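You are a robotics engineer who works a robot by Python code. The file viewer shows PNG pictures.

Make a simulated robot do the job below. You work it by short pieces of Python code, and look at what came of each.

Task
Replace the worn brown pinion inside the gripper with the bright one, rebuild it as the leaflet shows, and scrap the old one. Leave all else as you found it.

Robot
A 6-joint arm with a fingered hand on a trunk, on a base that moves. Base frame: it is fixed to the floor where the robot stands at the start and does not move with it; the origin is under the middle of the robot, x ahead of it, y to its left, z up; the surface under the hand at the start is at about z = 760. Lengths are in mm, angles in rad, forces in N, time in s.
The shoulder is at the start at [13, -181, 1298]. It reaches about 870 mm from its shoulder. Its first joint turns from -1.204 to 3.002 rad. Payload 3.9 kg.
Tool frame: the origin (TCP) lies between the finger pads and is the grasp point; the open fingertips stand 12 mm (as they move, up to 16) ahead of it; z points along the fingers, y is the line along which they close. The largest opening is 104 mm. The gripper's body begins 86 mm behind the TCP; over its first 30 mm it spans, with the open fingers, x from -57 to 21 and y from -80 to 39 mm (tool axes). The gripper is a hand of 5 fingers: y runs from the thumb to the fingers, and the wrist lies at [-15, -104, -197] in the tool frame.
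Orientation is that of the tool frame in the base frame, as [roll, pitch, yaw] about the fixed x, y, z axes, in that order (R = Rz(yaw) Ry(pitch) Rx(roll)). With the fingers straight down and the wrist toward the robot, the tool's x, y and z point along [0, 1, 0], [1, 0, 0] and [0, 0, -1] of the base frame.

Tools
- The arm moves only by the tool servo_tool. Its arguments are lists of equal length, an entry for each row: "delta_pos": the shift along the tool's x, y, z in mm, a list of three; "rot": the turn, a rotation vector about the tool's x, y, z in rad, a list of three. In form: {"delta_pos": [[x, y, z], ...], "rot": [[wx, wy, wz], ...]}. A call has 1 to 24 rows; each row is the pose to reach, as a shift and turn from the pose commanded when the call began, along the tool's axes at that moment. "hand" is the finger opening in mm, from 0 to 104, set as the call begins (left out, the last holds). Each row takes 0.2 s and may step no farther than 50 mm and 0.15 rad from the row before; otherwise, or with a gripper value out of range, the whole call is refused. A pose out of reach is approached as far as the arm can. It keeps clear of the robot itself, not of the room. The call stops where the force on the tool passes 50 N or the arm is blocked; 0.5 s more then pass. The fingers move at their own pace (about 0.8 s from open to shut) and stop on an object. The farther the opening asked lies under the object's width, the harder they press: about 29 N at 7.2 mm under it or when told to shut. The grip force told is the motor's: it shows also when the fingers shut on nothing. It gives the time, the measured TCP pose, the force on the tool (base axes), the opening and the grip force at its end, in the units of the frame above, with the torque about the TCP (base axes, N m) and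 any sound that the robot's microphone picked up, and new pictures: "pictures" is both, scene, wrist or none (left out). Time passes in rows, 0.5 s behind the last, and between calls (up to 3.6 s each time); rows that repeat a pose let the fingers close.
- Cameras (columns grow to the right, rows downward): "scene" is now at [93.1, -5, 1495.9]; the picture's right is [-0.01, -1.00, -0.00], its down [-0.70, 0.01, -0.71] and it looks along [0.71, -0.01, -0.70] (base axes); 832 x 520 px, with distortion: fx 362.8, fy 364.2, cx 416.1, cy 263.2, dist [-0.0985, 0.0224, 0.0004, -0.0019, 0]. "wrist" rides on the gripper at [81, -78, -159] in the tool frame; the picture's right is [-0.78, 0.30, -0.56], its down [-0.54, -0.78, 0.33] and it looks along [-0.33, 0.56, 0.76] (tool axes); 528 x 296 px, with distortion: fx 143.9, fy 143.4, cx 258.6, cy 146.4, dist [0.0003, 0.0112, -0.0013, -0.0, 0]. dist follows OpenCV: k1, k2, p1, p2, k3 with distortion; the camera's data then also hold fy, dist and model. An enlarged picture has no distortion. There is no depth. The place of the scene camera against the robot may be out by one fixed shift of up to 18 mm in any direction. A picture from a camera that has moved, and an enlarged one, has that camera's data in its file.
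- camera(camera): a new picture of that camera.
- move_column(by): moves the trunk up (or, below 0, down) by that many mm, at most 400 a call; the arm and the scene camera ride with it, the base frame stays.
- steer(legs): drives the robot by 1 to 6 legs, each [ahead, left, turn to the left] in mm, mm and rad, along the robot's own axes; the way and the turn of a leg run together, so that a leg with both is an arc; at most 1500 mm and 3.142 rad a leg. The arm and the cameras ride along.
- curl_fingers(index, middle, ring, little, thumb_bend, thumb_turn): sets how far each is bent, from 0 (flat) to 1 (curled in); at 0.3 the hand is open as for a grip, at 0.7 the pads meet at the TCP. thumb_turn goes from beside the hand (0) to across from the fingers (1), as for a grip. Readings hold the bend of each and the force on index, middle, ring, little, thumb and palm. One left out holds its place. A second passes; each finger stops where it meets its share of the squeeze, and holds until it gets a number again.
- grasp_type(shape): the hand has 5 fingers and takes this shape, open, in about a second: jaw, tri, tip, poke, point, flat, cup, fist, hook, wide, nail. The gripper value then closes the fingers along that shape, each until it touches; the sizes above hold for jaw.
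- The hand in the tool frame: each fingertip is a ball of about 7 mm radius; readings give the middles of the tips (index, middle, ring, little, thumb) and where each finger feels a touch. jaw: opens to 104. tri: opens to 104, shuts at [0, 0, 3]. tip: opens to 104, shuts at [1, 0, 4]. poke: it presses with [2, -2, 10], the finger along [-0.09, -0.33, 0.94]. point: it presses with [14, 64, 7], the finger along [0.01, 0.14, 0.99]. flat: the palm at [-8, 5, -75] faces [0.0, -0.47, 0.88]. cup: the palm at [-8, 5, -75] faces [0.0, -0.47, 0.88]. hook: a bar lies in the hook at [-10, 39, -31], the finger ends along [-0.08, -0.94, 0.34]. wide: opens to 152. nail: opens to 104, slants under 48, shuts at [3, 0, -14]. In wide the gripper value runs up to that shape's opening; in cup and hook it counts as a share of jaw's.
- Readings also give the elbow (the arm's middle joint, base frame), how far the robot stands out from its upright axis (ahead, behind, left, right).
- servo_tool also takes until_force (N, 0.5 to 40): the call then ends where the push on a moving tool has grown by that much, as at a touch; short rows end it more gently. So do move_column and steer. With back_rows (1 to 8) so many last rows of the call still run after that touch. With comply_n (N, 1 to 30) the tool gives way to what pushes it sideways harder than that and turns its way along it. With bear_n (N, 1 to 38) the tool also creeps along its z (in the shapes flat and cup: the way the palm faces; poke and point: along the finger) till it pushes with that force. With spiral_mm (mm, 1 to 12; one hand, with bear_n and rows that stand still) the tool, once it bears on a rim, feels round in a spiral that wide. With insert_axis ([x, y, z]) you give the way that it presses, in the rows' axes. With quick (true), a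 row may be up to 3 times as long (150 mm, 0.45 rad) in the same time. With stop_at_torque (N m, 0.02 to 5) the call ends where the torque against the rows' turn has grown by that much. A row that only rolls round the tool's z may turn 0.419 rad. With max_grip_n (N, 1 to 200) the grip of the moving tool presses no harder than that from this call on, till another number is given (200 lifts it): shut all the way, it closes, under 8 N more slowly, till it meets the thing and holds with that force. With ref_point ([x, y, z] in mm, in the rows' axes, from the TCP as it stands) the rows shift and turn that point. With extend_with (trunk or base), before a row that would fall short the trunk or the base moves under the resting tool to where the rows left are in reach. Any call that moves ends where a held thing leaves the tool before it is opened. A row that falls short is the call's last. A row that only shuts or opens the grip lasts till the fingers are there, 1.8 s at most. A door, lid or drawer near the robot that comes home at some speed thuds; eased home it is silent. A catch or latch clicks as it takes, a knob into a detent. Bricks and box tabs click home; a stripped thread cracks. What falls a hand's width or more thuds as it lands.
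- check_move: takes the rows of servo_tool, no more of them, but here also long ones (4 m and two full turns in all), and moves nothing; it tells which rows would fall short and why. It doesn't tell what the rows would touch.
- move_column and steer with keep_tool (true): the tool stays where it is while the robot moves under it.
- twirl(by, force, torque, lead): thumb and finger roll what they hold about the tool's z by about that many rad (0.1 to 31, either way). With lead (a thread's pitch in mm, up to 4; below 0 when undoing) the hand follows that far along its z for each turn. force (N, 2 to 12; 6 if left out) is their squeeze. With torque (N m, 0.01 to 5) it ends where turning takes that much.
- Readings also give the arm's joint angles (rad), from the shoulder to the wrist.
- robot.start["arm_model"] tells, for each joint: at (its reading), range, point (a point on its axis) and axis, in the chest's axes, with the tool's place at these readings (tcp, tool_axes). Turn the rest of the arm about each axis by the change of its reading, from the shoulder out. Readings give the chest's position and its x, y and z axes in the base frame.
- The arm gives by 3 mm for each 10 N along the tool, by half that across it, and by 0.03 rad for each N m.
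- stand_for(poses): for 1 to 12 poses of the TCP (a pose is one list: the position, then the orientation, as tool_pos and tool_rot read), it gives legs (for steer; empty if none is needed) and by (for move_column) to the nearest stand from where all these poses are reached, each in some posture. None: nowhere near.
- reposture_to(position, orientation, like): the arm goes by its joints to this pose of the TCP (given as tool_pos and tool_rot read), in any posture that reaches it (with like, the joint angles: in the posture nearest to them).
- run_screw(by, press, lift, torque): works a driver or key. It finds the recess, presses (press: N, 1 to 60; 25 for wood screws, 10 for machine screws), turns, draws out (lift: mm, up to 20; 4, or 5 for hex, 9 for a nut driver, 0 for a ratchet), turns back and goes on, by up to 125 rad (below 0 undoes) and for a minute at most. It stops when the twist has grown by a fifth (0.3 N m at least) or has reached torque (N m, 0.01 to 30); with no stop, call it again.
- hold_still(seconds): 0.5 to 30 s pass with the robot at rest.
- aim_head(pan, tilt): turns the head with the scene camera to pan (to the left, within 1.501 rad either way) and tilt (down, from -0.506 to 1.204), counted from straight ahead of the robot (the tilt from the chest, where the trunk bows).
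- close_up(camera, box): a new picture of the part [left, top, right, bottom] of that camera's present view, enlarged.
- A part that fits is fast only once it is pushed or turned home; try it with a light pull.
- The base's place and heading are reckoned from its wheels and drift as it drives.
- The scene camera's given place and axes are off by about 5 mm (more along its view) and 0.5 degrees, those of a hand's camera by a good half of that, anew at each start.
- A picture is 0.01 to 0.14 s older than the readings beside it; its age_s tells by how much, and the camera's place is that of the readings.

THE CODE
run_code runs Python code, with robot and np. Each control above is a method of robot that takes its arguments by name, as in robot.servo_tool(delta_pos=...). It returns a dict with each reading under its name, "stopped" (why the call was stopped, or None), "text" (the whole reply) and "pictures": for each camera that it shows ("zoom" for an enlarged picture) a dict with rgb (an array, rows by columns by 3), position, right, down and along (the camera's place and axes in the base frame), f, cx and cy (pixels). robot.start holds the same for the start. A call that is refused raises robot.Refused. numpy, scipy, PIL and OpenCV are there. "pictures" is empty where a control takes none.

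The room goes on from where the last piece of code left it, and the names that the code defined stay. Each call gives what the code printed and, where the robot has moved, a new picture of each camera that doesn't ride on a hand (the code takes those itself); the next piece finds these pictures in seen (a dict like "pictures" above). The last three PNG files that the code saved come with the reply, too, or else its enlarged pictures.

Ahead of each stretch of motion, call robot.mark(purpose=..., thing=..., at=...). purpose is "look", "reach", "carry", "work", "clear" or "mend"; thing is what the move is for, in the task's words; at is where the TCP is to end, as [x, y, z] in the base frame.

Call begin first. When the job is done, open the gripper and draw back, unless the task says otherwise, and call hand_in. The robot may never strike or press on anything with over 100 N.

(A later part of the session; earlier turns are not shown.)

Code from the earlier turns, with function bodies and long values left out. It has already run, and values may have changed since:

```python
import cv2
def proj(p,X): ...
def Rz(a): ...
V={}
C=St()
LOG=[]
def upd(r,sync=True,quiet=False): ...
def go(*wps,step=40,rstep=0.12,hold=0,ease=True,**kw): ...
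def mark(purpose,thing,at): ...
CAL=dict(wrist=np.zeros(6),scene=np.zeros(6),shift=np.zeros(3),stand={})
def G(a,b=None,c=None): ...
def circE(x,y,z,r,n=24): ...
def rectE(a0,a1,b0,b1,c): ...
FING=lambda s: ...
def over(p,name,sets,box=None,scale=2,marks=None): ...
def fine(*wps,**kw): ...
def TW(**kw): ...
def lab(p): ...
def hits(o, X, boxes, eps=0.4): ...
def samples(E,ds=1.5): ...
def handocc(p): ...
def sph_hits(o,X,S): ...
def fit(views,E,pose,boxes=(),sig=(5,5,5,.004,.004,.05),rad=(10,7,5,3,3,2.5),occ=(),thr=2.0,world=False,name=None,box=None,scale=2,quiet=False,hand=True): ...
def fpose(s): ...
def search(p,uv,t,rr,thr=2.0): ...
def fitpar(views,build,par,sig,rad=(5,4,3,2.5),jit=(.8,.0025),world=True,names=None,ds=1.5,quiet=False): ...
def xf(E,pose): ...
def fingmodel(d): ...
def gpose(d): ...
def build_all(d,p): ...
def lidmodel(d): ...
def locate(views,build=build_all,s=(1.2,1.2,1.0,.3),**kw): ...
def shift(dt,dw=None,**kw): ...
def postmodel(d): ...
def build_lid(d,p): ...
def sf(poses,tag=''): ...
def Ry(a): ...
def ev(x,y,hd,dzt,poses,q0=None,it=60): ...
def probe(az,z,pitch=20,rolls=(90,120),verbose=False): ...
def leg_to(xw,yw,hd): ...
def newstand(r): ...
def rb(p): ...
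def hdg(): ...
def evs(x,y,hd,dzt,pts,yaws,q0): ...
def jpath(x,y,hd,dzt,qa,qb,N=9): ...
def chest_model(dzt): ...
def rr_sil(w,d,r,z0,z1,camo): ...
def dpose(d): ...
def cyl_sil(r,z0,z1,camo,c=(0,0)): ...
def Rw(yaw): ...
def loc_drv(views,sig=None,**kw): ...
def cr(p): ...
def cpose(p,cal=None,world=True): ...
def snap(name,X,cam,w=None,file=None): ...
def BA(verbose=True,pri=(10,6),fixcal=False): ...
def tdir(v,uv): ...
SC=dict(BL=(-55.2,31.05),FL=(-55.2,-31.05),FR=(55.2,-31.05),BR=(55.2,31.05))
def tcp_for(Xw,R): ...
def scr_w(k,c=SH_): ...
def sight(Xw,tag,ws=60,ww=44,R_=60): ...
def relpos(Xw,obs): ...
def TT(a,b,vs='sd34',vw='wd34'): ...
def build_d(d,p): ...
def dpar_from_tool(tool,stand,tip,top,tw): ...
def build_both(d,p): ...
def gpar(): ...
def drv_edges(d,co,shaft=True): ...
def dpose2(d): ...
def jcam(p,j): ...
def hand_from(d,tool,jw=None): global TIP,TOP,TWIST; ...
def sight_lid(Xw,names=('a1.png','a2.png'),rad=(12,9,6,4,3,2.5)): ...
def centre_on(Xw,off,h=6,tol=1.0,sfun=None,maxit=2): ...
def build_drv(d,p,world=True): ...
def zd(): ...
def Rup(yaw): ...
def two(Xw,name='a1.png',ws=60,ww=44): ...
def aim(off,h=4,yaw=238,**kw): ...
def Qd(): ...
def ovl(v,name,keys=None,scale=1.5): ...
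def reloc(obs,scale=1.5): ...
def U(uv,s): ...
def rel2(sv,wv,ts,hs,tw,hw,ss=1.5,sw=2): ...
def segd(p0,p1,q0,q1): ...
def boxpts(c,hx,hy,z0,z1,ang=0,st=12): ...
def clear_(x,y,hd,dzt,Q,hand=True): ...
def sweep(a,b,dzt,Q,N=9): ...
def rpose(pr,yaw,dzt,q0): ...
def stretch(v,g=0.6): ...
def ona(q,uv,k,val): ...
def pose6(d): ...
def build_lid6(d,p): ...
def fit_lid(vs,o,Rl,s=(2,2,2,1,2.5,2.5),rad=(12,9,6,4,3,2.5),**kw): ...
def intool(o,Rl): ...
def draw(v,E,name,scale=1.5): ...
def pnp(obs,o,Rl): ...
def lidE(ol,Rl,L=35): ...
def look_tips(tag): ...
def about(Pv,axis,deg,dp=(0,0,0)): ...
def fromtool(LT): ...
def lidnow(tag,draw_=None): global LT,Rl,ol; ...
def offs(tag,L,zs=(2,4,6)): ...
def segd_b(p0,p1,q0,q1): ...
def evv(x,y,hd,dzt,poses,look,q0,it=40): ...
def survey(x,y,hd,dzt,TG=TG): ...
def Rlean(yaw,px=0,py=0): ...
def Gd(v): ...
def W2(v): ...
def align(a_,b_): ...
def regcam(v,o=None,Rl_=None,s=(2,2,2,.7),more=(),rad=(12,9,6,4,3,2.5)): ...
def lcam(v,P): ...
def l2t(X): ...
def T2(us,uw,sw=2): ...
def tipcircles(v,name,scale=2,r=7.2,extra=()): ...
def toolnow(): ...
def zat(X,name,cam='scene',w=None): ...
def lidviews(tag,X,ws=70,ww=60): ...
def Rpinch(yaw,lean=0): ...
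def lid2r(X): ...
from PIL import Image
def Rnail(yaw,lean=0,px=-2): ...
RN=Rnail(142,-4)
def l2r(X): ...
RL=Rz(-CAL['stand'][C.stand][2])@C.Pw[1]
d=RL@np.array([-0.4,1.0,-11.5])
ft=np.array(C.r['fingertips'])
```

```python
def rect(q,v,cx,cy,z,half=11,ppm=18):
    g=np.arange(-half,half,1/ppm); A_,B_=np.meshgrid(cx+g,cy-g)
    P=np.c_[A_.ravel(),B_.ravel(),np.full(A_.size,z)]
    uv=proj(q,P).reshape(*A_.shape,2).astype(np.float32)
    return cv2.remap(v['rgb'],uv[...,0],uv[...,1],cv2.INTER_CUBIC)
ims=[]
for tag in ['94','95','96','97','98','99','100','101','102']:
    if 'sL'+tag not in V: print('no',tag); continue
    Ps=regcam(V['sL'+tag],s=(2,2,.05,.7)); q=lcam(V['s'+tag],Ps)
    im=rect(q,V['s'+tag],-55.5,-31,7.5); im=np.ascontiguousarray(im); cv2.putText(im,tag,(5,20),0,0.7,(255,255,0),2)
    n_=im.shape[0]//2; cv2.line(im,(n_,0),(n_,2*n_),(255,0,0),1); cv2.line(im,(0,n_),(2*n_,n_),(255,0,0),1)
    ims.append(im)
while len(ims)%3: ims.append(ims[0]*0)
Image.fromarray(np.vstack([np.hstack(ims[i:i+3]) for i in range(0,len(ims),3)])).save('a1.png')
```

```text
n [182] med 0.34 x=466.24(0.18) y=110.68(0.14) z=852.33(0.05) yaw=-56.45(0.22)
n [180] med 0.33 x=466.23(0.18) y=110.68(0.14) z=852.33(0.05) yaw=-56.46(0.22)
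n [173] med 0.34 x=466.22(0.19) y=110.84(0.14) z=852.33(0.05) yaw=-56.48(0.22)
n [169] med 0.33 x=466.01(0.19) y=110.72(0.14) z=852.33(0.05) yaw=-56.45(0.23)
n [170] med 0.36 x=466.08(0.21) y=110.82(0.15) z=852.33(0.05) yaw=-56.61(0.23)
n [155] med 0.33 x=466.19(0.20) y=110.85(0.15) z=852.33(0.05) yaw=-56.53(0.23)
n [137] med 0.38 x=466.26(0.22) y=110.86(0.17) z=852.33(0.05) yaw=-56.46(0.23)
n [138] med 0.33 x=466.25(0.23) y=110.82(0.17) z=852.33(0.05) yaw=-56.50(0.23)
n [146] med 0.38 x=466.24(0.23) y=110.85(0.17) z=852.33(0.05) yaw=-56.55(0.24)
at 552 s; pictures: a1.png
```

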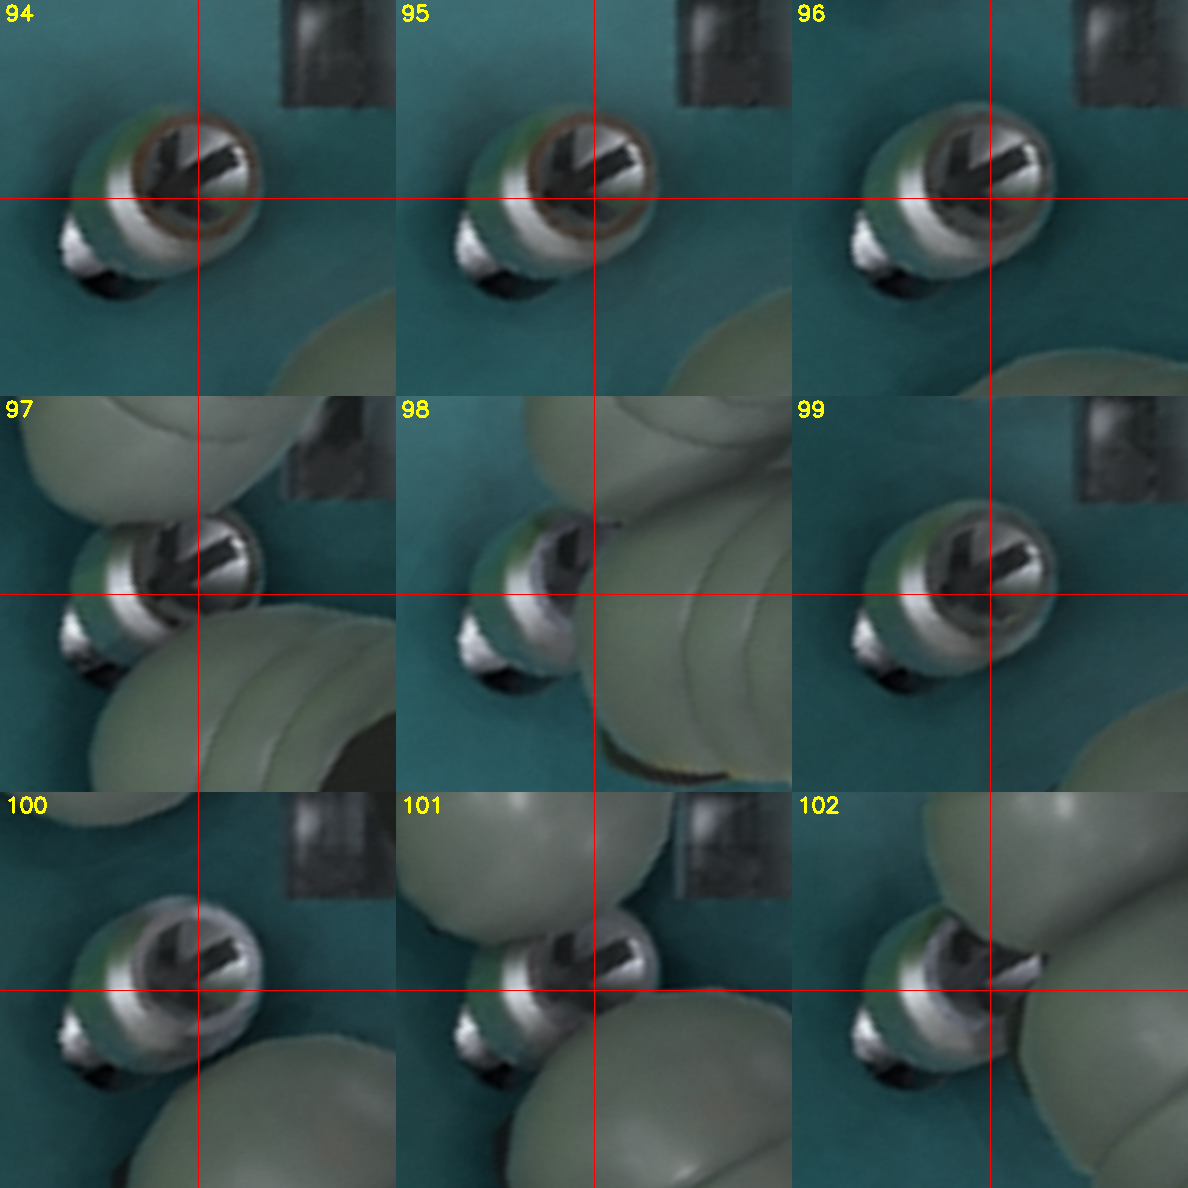

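```python
tgt=np.array([428.5,128.3,846.1])
mark('mend','lid screw (front left)',tgt)
r=go((C.p+(tgt-C.p)*[1,1,0.1],RN),(tgt,RN),step=3.5,hand=17,until_force=3)
lidviews('103',G(-55.2,-31.05,6))
ft=np.array(C.r['fingertips'])
for i in (0,4): print(i,ft[i],(C.tl[0]+C.tl[1]@ft[i]).round(1))
print(l2t((-55.9,-30,6)))
```

```text
t 553.5 pos [428.2 130.5 847.8] rpy [177.9    4.18 139.8 ] F [0.0, -0.4, 0.7] M [0.04, -0.03, -0.02] w 17.8 gf 0.1 ff [0.9, 0.0, 0.0, 0.1, 0.0, 0.0] stop None
   > touch: [[6.9, 12.3, -7.3], -, -, -, -]
   > joints allow a turn about the tool's z of: [1.047, -1.047]
   > stops so far: 2
n [136] med 0.37 x=466.17(0.23) y=110.84(0.18) z=852.33(0.05) yaw=-56.51(0.24)
n [105] med 0.22 x=468.41(0.56) y=110.73(0.22) z=853.11(0.54) yaw=-56.41(0.32)
0 [  2.3  16.4 -14. ] [-60.9 -12.5   7.5]
4 [  1.9 -16.7 -15.5] [-50.3 -43.9   7.8]
[  3.02  -1.83 -13.24]
at 553 s; pictures: scene, a1.png, a2.png
```

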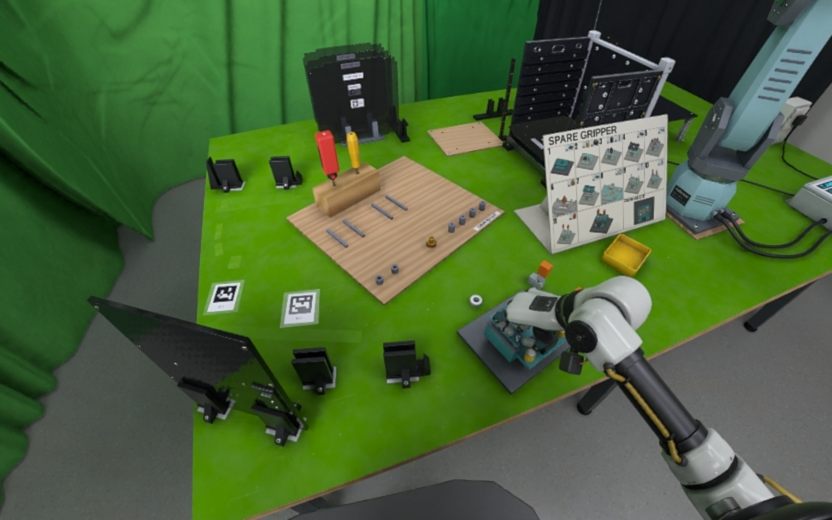

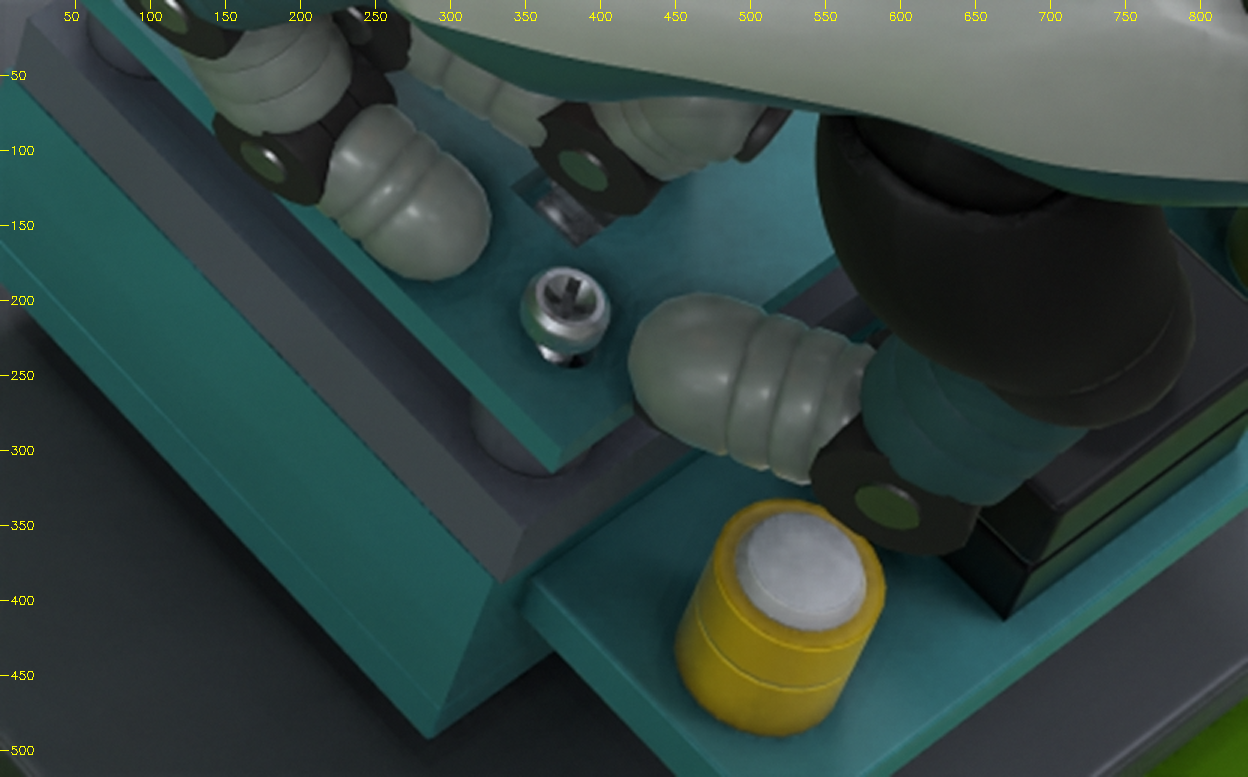

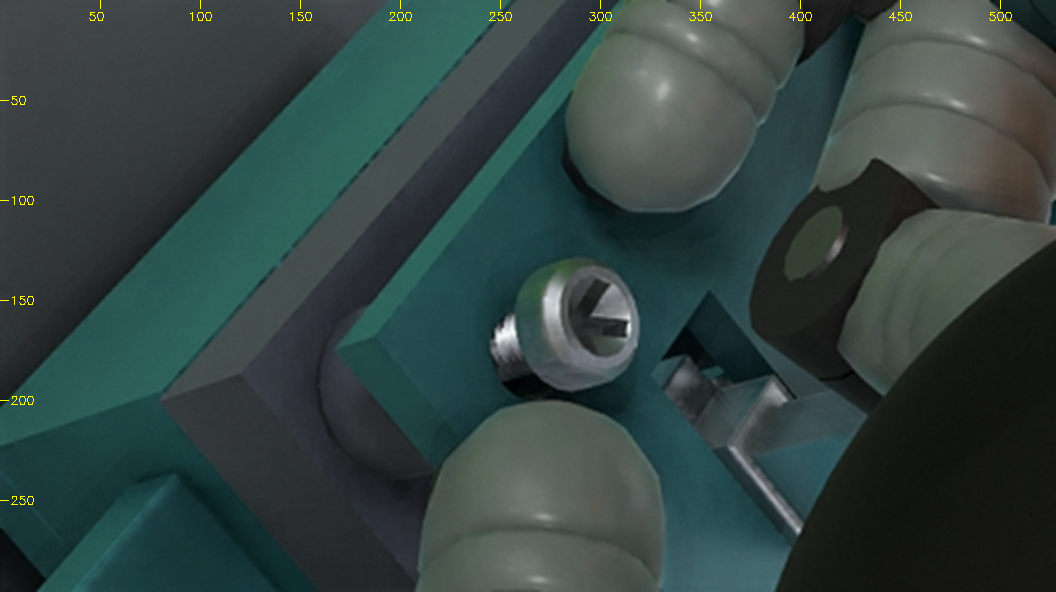

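```python
mark('work','lid screw (front left)',C.p)
r=upd(robot.twirl(by=-7.0,lead=-0.8,force=6))
lidviews('104',G(-55.2,-31.05,8))
ft=np.array(C.r['fingertips'])
for i in (0,4): print(i,ft[i],(C.tl[0]+C.tl[1]@ft[i]).round(1))
```

```text
t 577.8 pos [425.1 133.  854.9] rpy [-178.93    4.7  -179.79] F [-0.1, 0.5, -0.9] M [0.03, -0.01, 0.0] w 0.0 gf 4.1 ff [0.1, 0.0, 0.0, 0.1, 0.0, 0.0] stop the grip shut on nothing
   > stops so far: 2
   > fingers rolled: -2.793
   > strokes: 3
   > stopped: the grip shut on nothing
n [77] med 0.28 x=466.28(0.27) y=110.96(0.21) z=852.33(0.05) yaw=-56.50(0.28)
n [280] med 0.17 x=467.90(0.42) y=111.49(0.14) z=853.26(0.45) yaw=-56.35(0.18)
0 [  3.4   3.7 -14.2] [-63.2 -30.6  14.5]
4 [  2.1  -8.3 -16.1] [-52.4 -35.9  16.8]
at 578 s; pictures: scene, a1.png, a2.png
```

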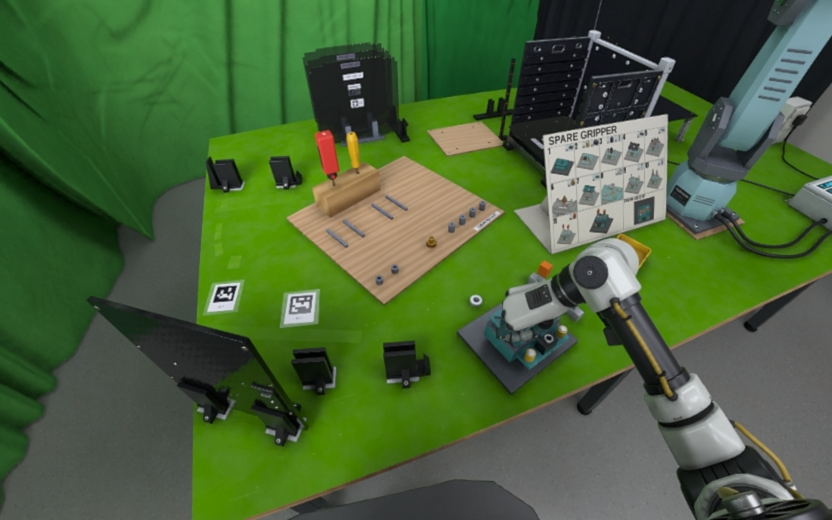

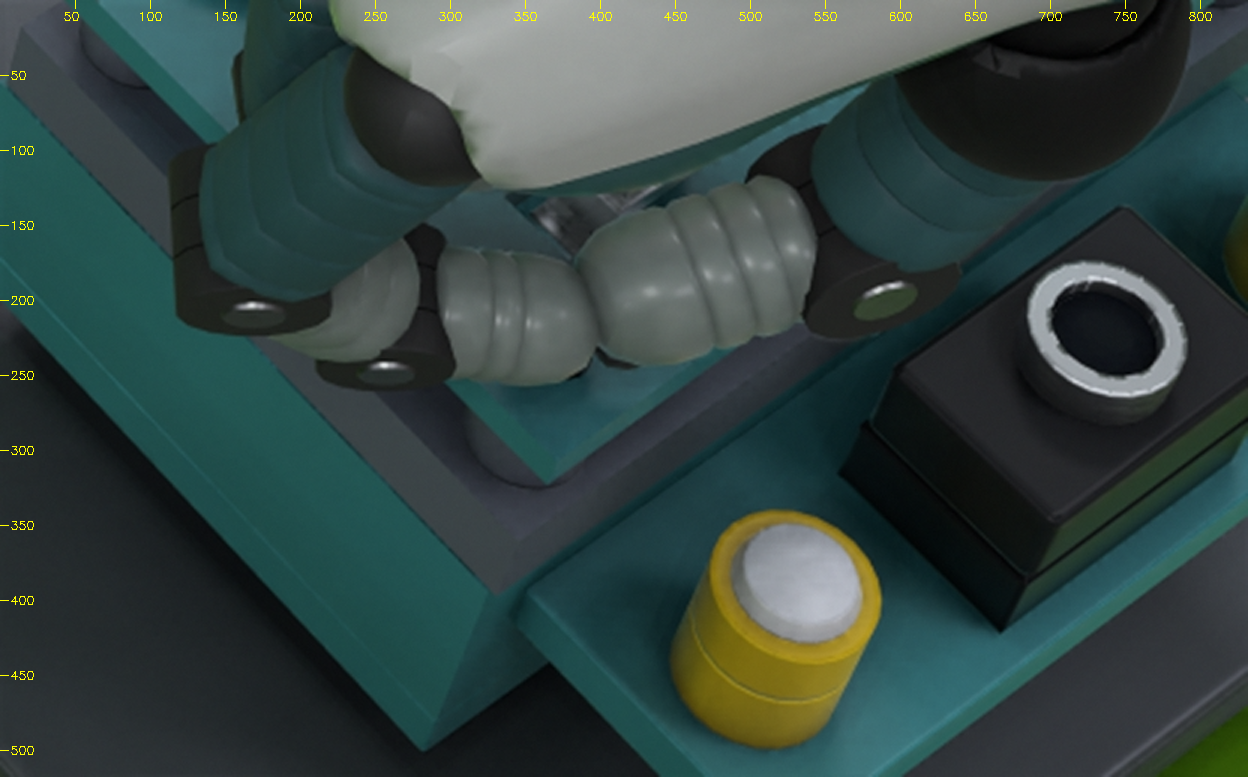

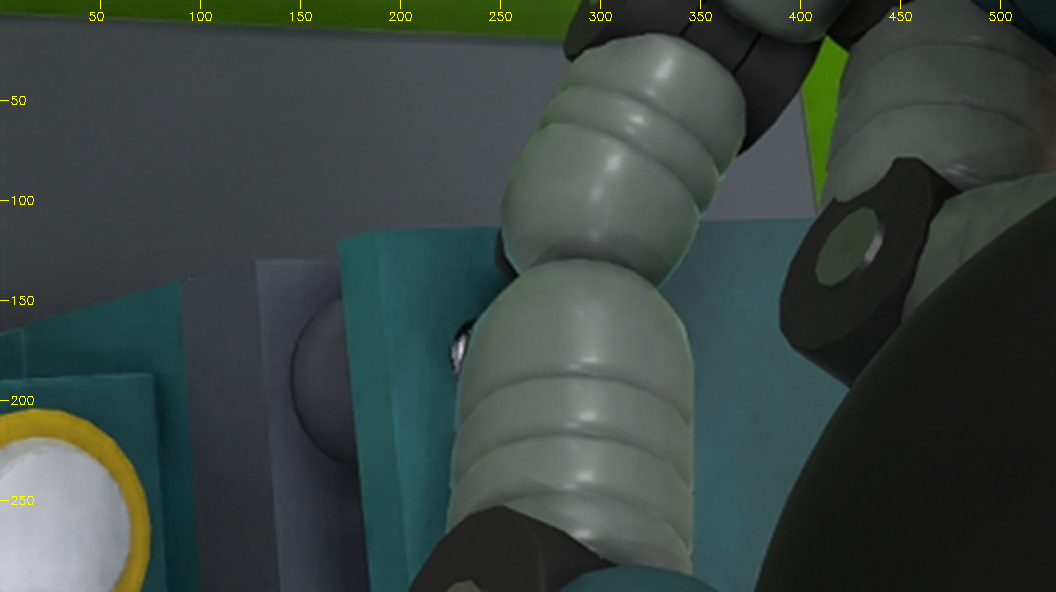

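```python
ks=list(V.keys()); print(ks[80:])
print(C.r['text'])
for l in LOG:
    if 'turn' in l['text'] and ('screw' in l['text'] or 'driver' in l['text']): print(l['time_s'], [x for x in l['text'].split('\n') if not x.startswith(('time_s','tool_','force','moment','grip','grasp','shape','bend','finger','joint','elbow','trunk','robot','stands','chest','head','touch'))])
```

```text
['s32', 'w32', 's33', 'w33', 'sd34', 'wd34', 'sd35', 'wd35', 'sd36', 'wd36', 'sA41', 'wA41', 'sB41', 'wB41', 'sA42', 'wA42', 'sB42', 'wB42', 'sA43', 'wA43', 'sB43', 'wB43', 'sA44', 'wA44', 'sB44', 'wB44', 's42', 'sA45', 'wA45', 'sB45', 'wB45', 's44', 'sA46', 'wA46', 'sB46', 'wB46', 'sA47', 'wA47', 'sB47', 'wB47', 's45', 'w46', 'w47', 'wq', 'sq', 'sA48', 'wA48', 'sB48', 'wB48', 'sA49', 'wA49', 'sB49', 'wB49', 'sA50', 'wA50', 'sB50', 'wB50', 'sA51', 'wA51', 'sB51', 'wB51', 'sA52', 'wA52', 'sB52', 'wB52', 'sA53', 'wA53', 'sB53', 'wB53', 'sA54', 'wA54', 'sB54', 'wB54', 's50', 's51', 'w50', 's52', 'w52', 's53', 'w53', 's54', 'w54', 's55', 'w56', 's56', 's57', 's58', 'w57', 'w58', 's59', 's60', 'w60', 'w61', 's61', 's62', 'w62', 's63', 'w63', 's64', 'w64', 's65', 'w65', 's66', 'w66', 'w67', 'w68', 's69', 'w69', 'w70', 's71', 'wF71', 'wB71', 's72', 'wF72', 'wB72', 's73', 'w73', 'w73b', 's74', 'wF74', 'wB74', 's75', 'w75', 'w75b', 's76', 'wF76', 'wB76', 'w77', 'w77b', 's77', 'wF77', 'wB77', 'w78', 'w78b', 's78', 'wF78', 'wB78', 'w79', 'w79b', 's79', 'wF79', 'wB79', 's80', 'wF80', 'wB80', 's81', 'wF81', 'wB81', 's82', 'wF82', 'wB82', 'w83', 'w83b', 's83', 'w84', 'w84b', 'w85', 'w85b', 's85', 'w86', 'w86b', 's86', 's87', 'w87', 'w87b', 's87b', 's88', 'w88', 's89', 's90', 'sL91', 'wL91', 's91', 'w91', 'sL92', 'wL92', 's92', 'w92', 'sL93', 'wL93', 's93', 'w93', 'sL94', 'wL94', 's94', 'w94', 'sL95', 'wL95',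 's95', 'w95', 'sL96', 'wL96', 's96', 'w96', 'sL97', 'wL97', 's97', 'w97', 'sL98', 'wL98', 's98', 'w98', 'sL99', 'wL99', 's99', 'w99', 'sL100', 'wL100', 's100', 'w100', 'sL101', 'wL101', 's101', 'w101', 'sL102', 'wL102', 's102', 'w102', 'sL103', 'wL103', 's103', 'w103', 'sL104', 'wL104', 's104', 'w104']
time_s: 577.8
tool_pos: [425.1, 133.0, 854.9]
tool_rot: [-3.123, 0.082, -3.138]
force: [-0.1, 0.5, -0.9]
moment: [0.03, -0.01, 0.0]
grip_width: 0.0
grasp_force: 4.1
shape: nail
bend: [0.76, 0.98, 0.99, 1.0, 0.5, 1.0]
finger forces: [0.1, 0.0, 0.0, 0.1, 0.0, 0.0]
fingertips: [[3.4, 3.7, -14.2], [-8.4, -4.4, -54.5], [-25.6, -5.5, -62.0], [-35.9, -6.8, -67.2], [2.1, -8.3, -16.1]]
joint angles: [0.101, 0.682, 0.0, 1.99, 1.276, -1.597, -1.059]
elbow: [118.5, -21.4, 991.9]
trunk travel left (down, up): [-350.0, 107.0]
robot x, y, heading: [-3.5, 353.1, 0.148]
stands out: [450.0, 306.0, 290.0, 468.0]
chest position: [-25.7, 347.3, 1245.1]
chest axes: [[0.9885, 0.148, -0.0323], [-0.1479, 0.989, 0.0032], [0.0324, 0.0016, 0.9995]]
head pan, tilt: [-0.201, 0.798]
stops so far: 2
fingers rolled: -2.793
strokes: 3
stopped: the grip shut on nothing
at 578 s; pictures: none, as the robot has not moved
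```

```python
def mont(keys,file,cols=4,sz=(400,250)):
    ims=[]
    for k in keys:
        im=cv2.resize(V[k]['rgb'],sz,interpolation=cv2.INTER_AREA); im=np.ascontiguousarray(im); cv2.putText(im,k,(5,20),0,0.7,(255,255,0),2); ims.append(im)
    while len(ims)%cols: ims.append(ims[0]*0)
    Image.fromarray(np.vstack([np.hstack(ims[i:i+cols]) for i in range(0,len(ims),cols)])).save(file)
mont(['s50','s51','s52','s53','s54','s55','s56','s57','s58','s59','s60','s61','s62','s63','s64','s65'],'a1.png')
mont(['s66','s69','s71','s72','s73','s75','s79','s83','s85','s87','s88','s89','s90','s91','s92','s93'],'a2.png')
mont(['sA44','sB44','sA46','sB46','sA47','sB47','sA48','sB48','sA50','sB50','sA52','sB52','sA53','sB53','sA54','sB54'],'a3.png')
```

```text
at 578 s; pictures: a1.png, a2.png, a3.png
```

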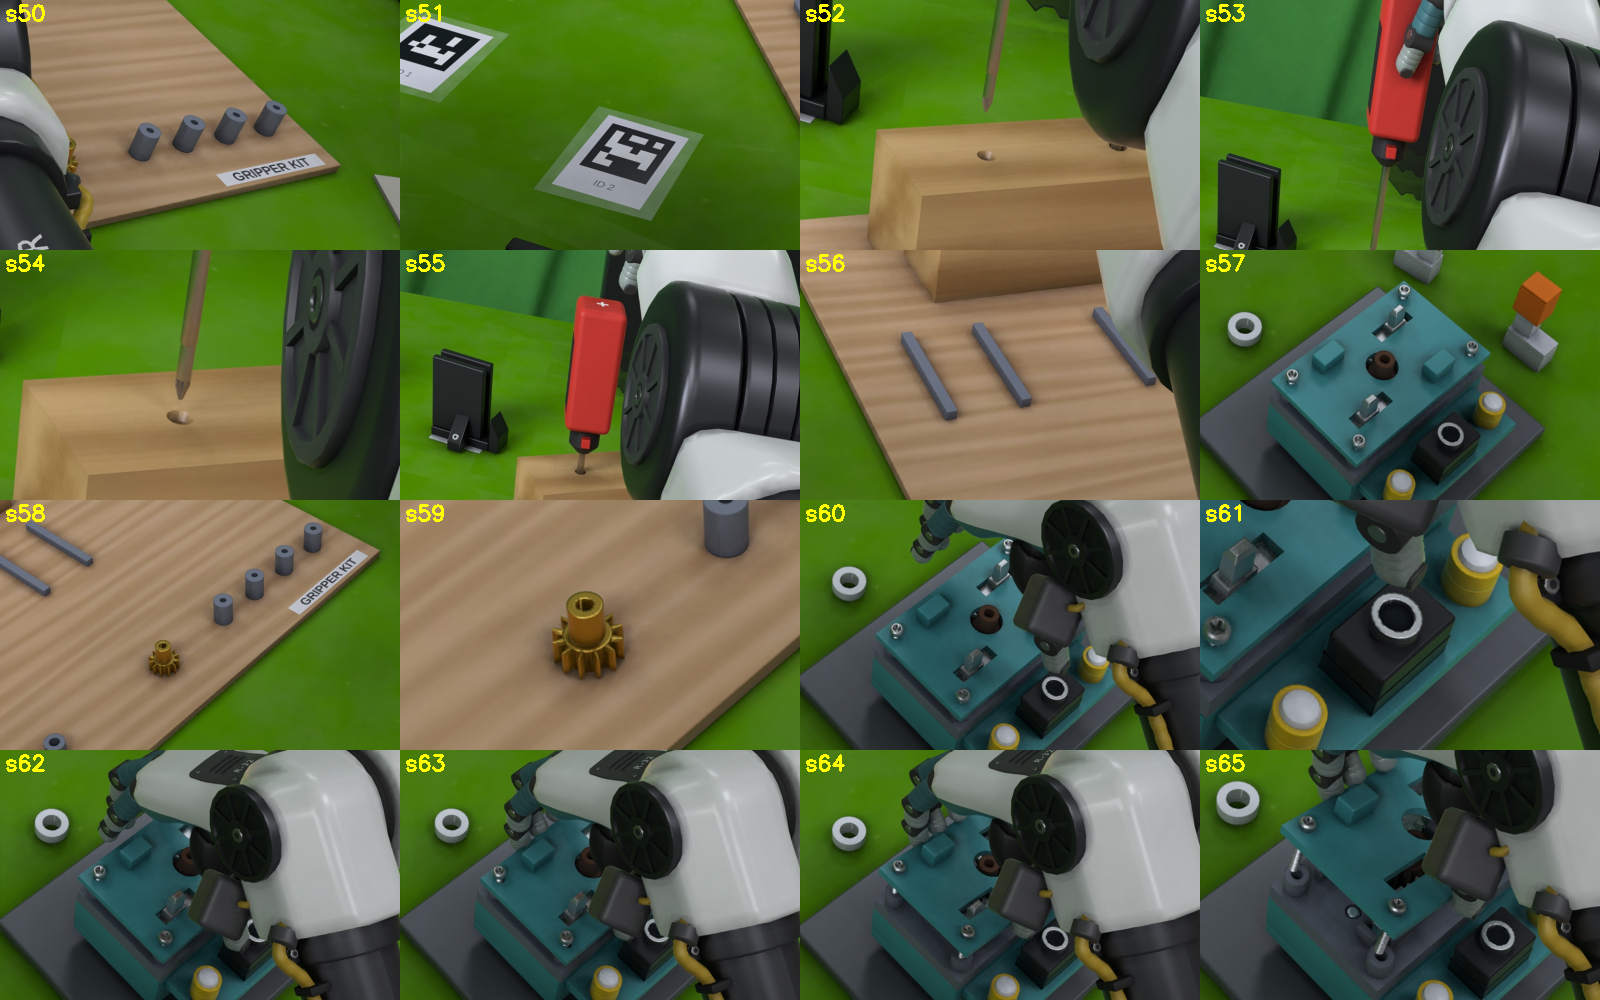

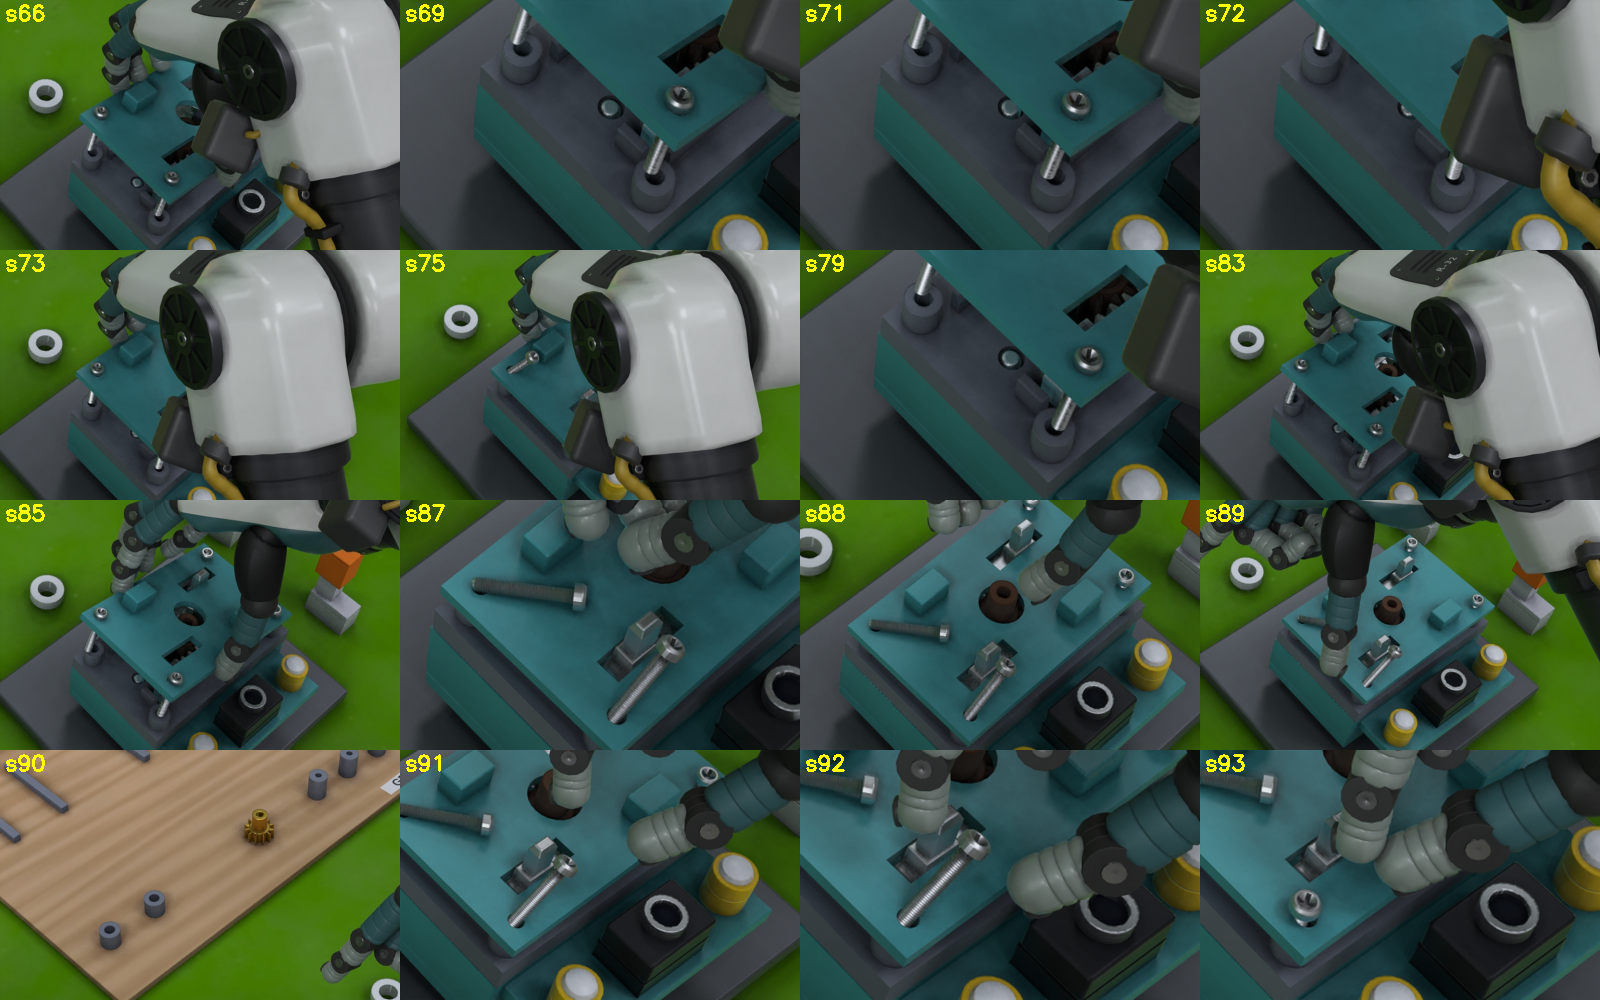

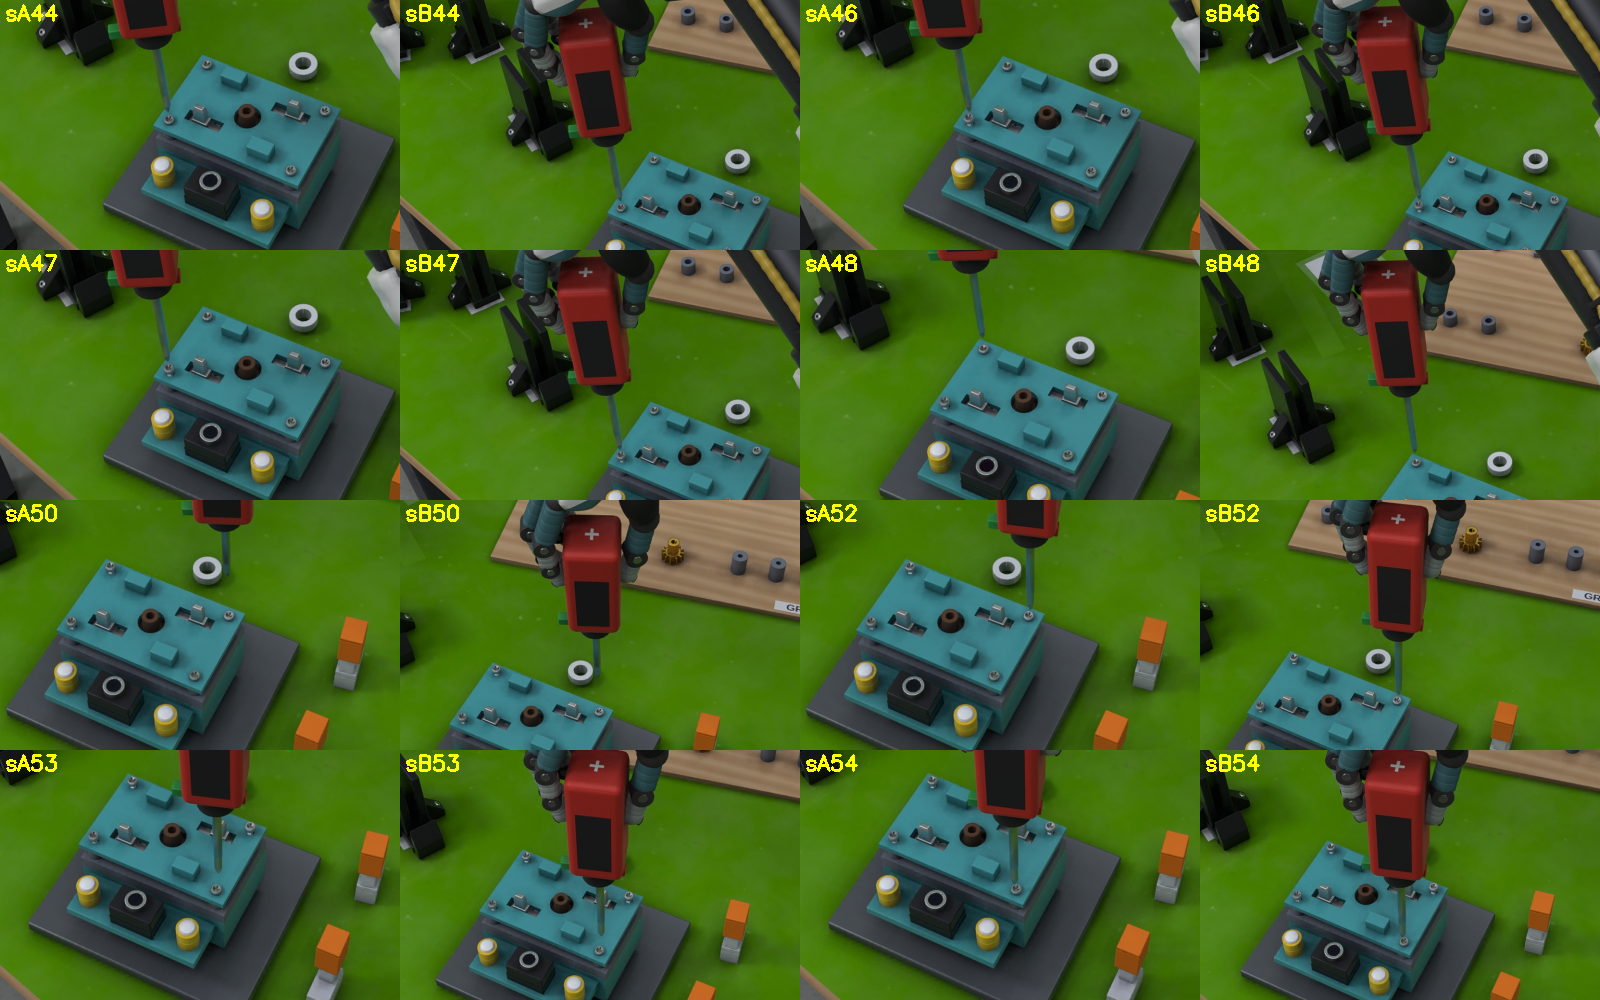

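```python
for l in LOG:
    if 395<l['time_s']<470: 
        mf=[x for x in l['text'].split('\n') if x.startswith('mean force')]
        print(l['time_s'],l['tool_pos'],l['force'],l['grip_width'],l['grasp_force'],l['finger forces'],mf,(l['stopped'] or '')[:40])
ims=[]
def addrect(v,q,k,tag):
    im=np.ascontiguousarray(rect(q,v,*SC[k],7.5,half=11,ppm=16)); cv2.putText(im,tag+' '+k,(5,20),0,0.7,(255,255,0),2)
    n_=im.shape[0]//2; cv2.line(im,(n_,0),(n_,2*n_),(255,0,0),1); cv2.line(im,(0,n_),(2*n_,n_),(255,0,0),1); ims.append(im)
print(SC)
for tag in ['s57','s88']:
    Ps=regcam(V[tag],s=(2,2,.05,.7)); q=lcam(V[tag],Ps)
    for k in SC: addrect(V[tag],q,k,tag)
Ps=regcam(V['sL95'],s=(2,2,.05,.7)); q=lcam(V['sL95'],Ps)
for k in SC: addrect(V['sL95'],q,k,'sL95')
Image.fromarray(np.vstack([np.hstack(ims[i:i+4]) for i in range(0,len(ims),4)])).save('a1.png')
```

```text
395.2 [471.6, 165.4, 1044.5] [0.6, 0.3, -3.9] 30.2 28.9 [17.6, 9.4, 1.3, 0.1, 26.8, 0.0] [] 
399.3 [470.0, 165.3, 1027.6] [-0.5, 0.0, 10.1] 30.1 29.2 [23.5, 7.7, 0.1, 0.0, 30.9, 0.0] ['mean force: [-0.16, 0.32, 10.64]'] 
408.4 [469.1, 165.2, 1028.8] [-1.4, 0.1, 14.6] 30.6 28.7 [20.8, 6.5, 0.1, 0.0, 26.7, 0.0] ['mean force: [-1.25, -0.2, 14.64]'] 
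412.4 [470.3, 164.8, 1040.7] [0.4, -0.4, -4.0] 30.0 29.0 [19.2, 6.0, 0.1, 0.1, 25.3, 0.0] [] 
412.4 [470.3, 164.8, 1040.7] [0.4, -0.4, -4.0] 30.0 29.0 [19.2, 6.0, 0.1, 0.1, 25.3, 0.0] [] 
413.7 [471.0, 165.4, 1043.5] [-0.4, 0.1, -3.6] 33.3 13.1 [8.0, 3.4, 0.1, 0.1, 11.4, 0.0] ['mean force: [-0.16, 0.06, -3.22]'] 
415.8 [527.2, 68.9, 1050.1] [0.5, -0.5, -3.4] 32.7 11.7 [8.0, 3.3, 0.0, 0.0, 11.4, 0.0] [] 
416.8 [527.4, 68.8, 1050.0] [0.3, -0.1, -3.6] 39.8 4.9 [0.9, 3.0, 0.5, 0.0, 4.4, 0.0] ['mean force: [0.0, 0.25, -3.16]'] 
417.5 [527.4, 68.8, 1049.9] [0.4, 0.8, -3.2] 21.4 29.2 [19.0, 15.1, 0.5, 0.0, 34.5, 0.0] ['mean force: [-0.06, -0.27, -3.06]'] 
419.0 [534.0, 68.2, 1046.9] [-0.6, 0.5, -3.7] 21.4 29.4 [20.9, 13.6, 0.1, 0.0, 34.5, 0.0] [] 
419.7 [533.7, 71.7, 1040.3] [0.5, 0.2, -4.5] 21.3 28.8 [20.7, 13.7, 0.2, 0.0, 34.0, 0.1] [] 
422.6 [530.9, 70.2, 1035.9] [-0.1, -1.7, 13.7] 22.1 29.1 [21.2, 14.6, 0.2, 0.0, 36.2, 0.0] ['mean force: [0.04, -0.28, 10.2]'] 
425.9 [529.8, 70.4, 1051.8] [-0.1, 0.3, -3.7] 21.1 28.9 [18.4, 15.7, 2.0, 0.1, 35.2, 0.1] [] 
425.9 [529.8, 70.4, 1051.8] [-0.1, 0.3, -3.7] 21.1 28.9 [18.4, 15.7, 2.0, 0.1, 35.2, 0.1] [] 
427.6 [483.2, 37.8, 1046.8] [0.8, 0.2, -3.1] 21.7 28.8 [19.0, 15.5, 1.0, 0.1, 35.1, 0.0] [] 
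428.6 [479.2, 38.5, 1039.4] [0.8, -0.4, -3.4] 20.9 29.0 [18.7, 13.8, 1.7, 0.0, 33.2, 0.0] [] 
431.7 [481.4, 36.2, 1033.3] [0.0, -0.4, 11.9] 21.9 28.6 [21.1, 14.9, 1.0, 0.0, 36.1, 0.1] ['mean force: [0.34, 0.06, 10.41]'] 
435.8 [477.6, 38.0, 1051.3] [-0.4, 0.1, -3.3] 21.4 28.9 [18.7, 15.9, 1.0, 0.0, 35.1, 0.0] [] 
435.8 [477.6, 38.0, 1051.3] [-0.4, 0.1, -3.3] 21.4 28.9 [18.7, 15.9, 1.0, 0.0, 35.1, 0.0] [] 
439.6 [694.7, 261.8, 1042.8] [-0.1, 0.4, -2.5] 21.4 29.0 [18.9, 13.7, 0.7, 0.0, 32.7, 0.0] [] 
443.8 [760.6, 545.1, 1044.7] [-0.8, 0.0, -3.1] 21.4 29.3 [18.8, 13.7, 0.7, 0.0, 32.5, 0.0] [] 
449.1 [759.8, 544.8, 1045.4] [0.8, 0.0, -3.2] 21.4 29.0 [18.2, 14.9, 0.1, 0.1, 33.3, 0.1] [] 
450.3 [759.1, 545.2, 1044.2] [-0.5, 0.2, -2.5] 21.4 28.6 [18.2, 14.9, 0.0, 0.0, 33.2, 0.0] [] 
451.8 [853.9, 573.8, 1043.4] [-0.6, 0.7, -2.1] 21.2 29.4 [18.3, 14.6, 0.0, 0.0, 33.1, 0.1] [] 
453.9 [962.0, 513.1, 1037.3] [-0.3, 0.5, -4.2] 21.2 29.0 [18.5, 14.6, 0.1, 0.1, 32.9, 0.0] [] 
455.3 [958.9, 511.1, 1023.5] [-0.5, -0.2, -3.5] 21.2 29.0 [18.5, 14.4, 0.0, 0.0, 32.8, 0.0] [] 
459.1 [958.1, 511.5, 949.8] [-0.4, 0.3, -2.2] 21.4 29.3 [18.5, 15.3, 0.1, 0.0, 33.6, 0.0] [] stopped in row 17: the force on the tool
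461.7 [957.5, 511.4, 949.8] [-0.1, -0.2, 0.3] 75.4 0.0 [0.0, 0.0, 0.0, 0.0, 0.0, 0.0] ['mean force: [0.02, 0.08, -0.08]'] 
464.1 [956.6, 509.5, 1034.3] [0.2, 0.9, 0.1] 75.4 0.1 [0.0, 0.0, 0.1, 0.0, 0.0, 0.0] [] 
465.8 [883.4, 488.5, 1034.8] [0.2, 0.5, -0.1] 75.4 0.1 [0.0, 0.1, 0.1, 0.0, 0.1, 0.0] [] 
469.4 [883.9, 487.3, 1033.7] [-0.6, -0.3, 0.3] 75.4 0.0 [0.1, 0.0, 0.0, 0.1, 0.0, 0.0] [] 
{'BL': (-55.2, 31.05), 'FL': (-55.2, -31.05), 'FR': (55.2, -31.05), 'BR': (55.2, 31.05)}
n [613] med 0.44 x=466.17(0.06) y=111.88(0.07) z=852.31(0.05) yaw=-57.34(0.07)
n [542] med 0.55 x=465.52(0.05) y=111.14(0.05) z=852.31(0.05) yaw=-56.18(0.06)
n [180] med 0.33 x=466.23(0.18) y=110.68(0.14) z=852.33(0.05) yaw=-56.46(0.22)
at 578 s; pictures: a1.png
```

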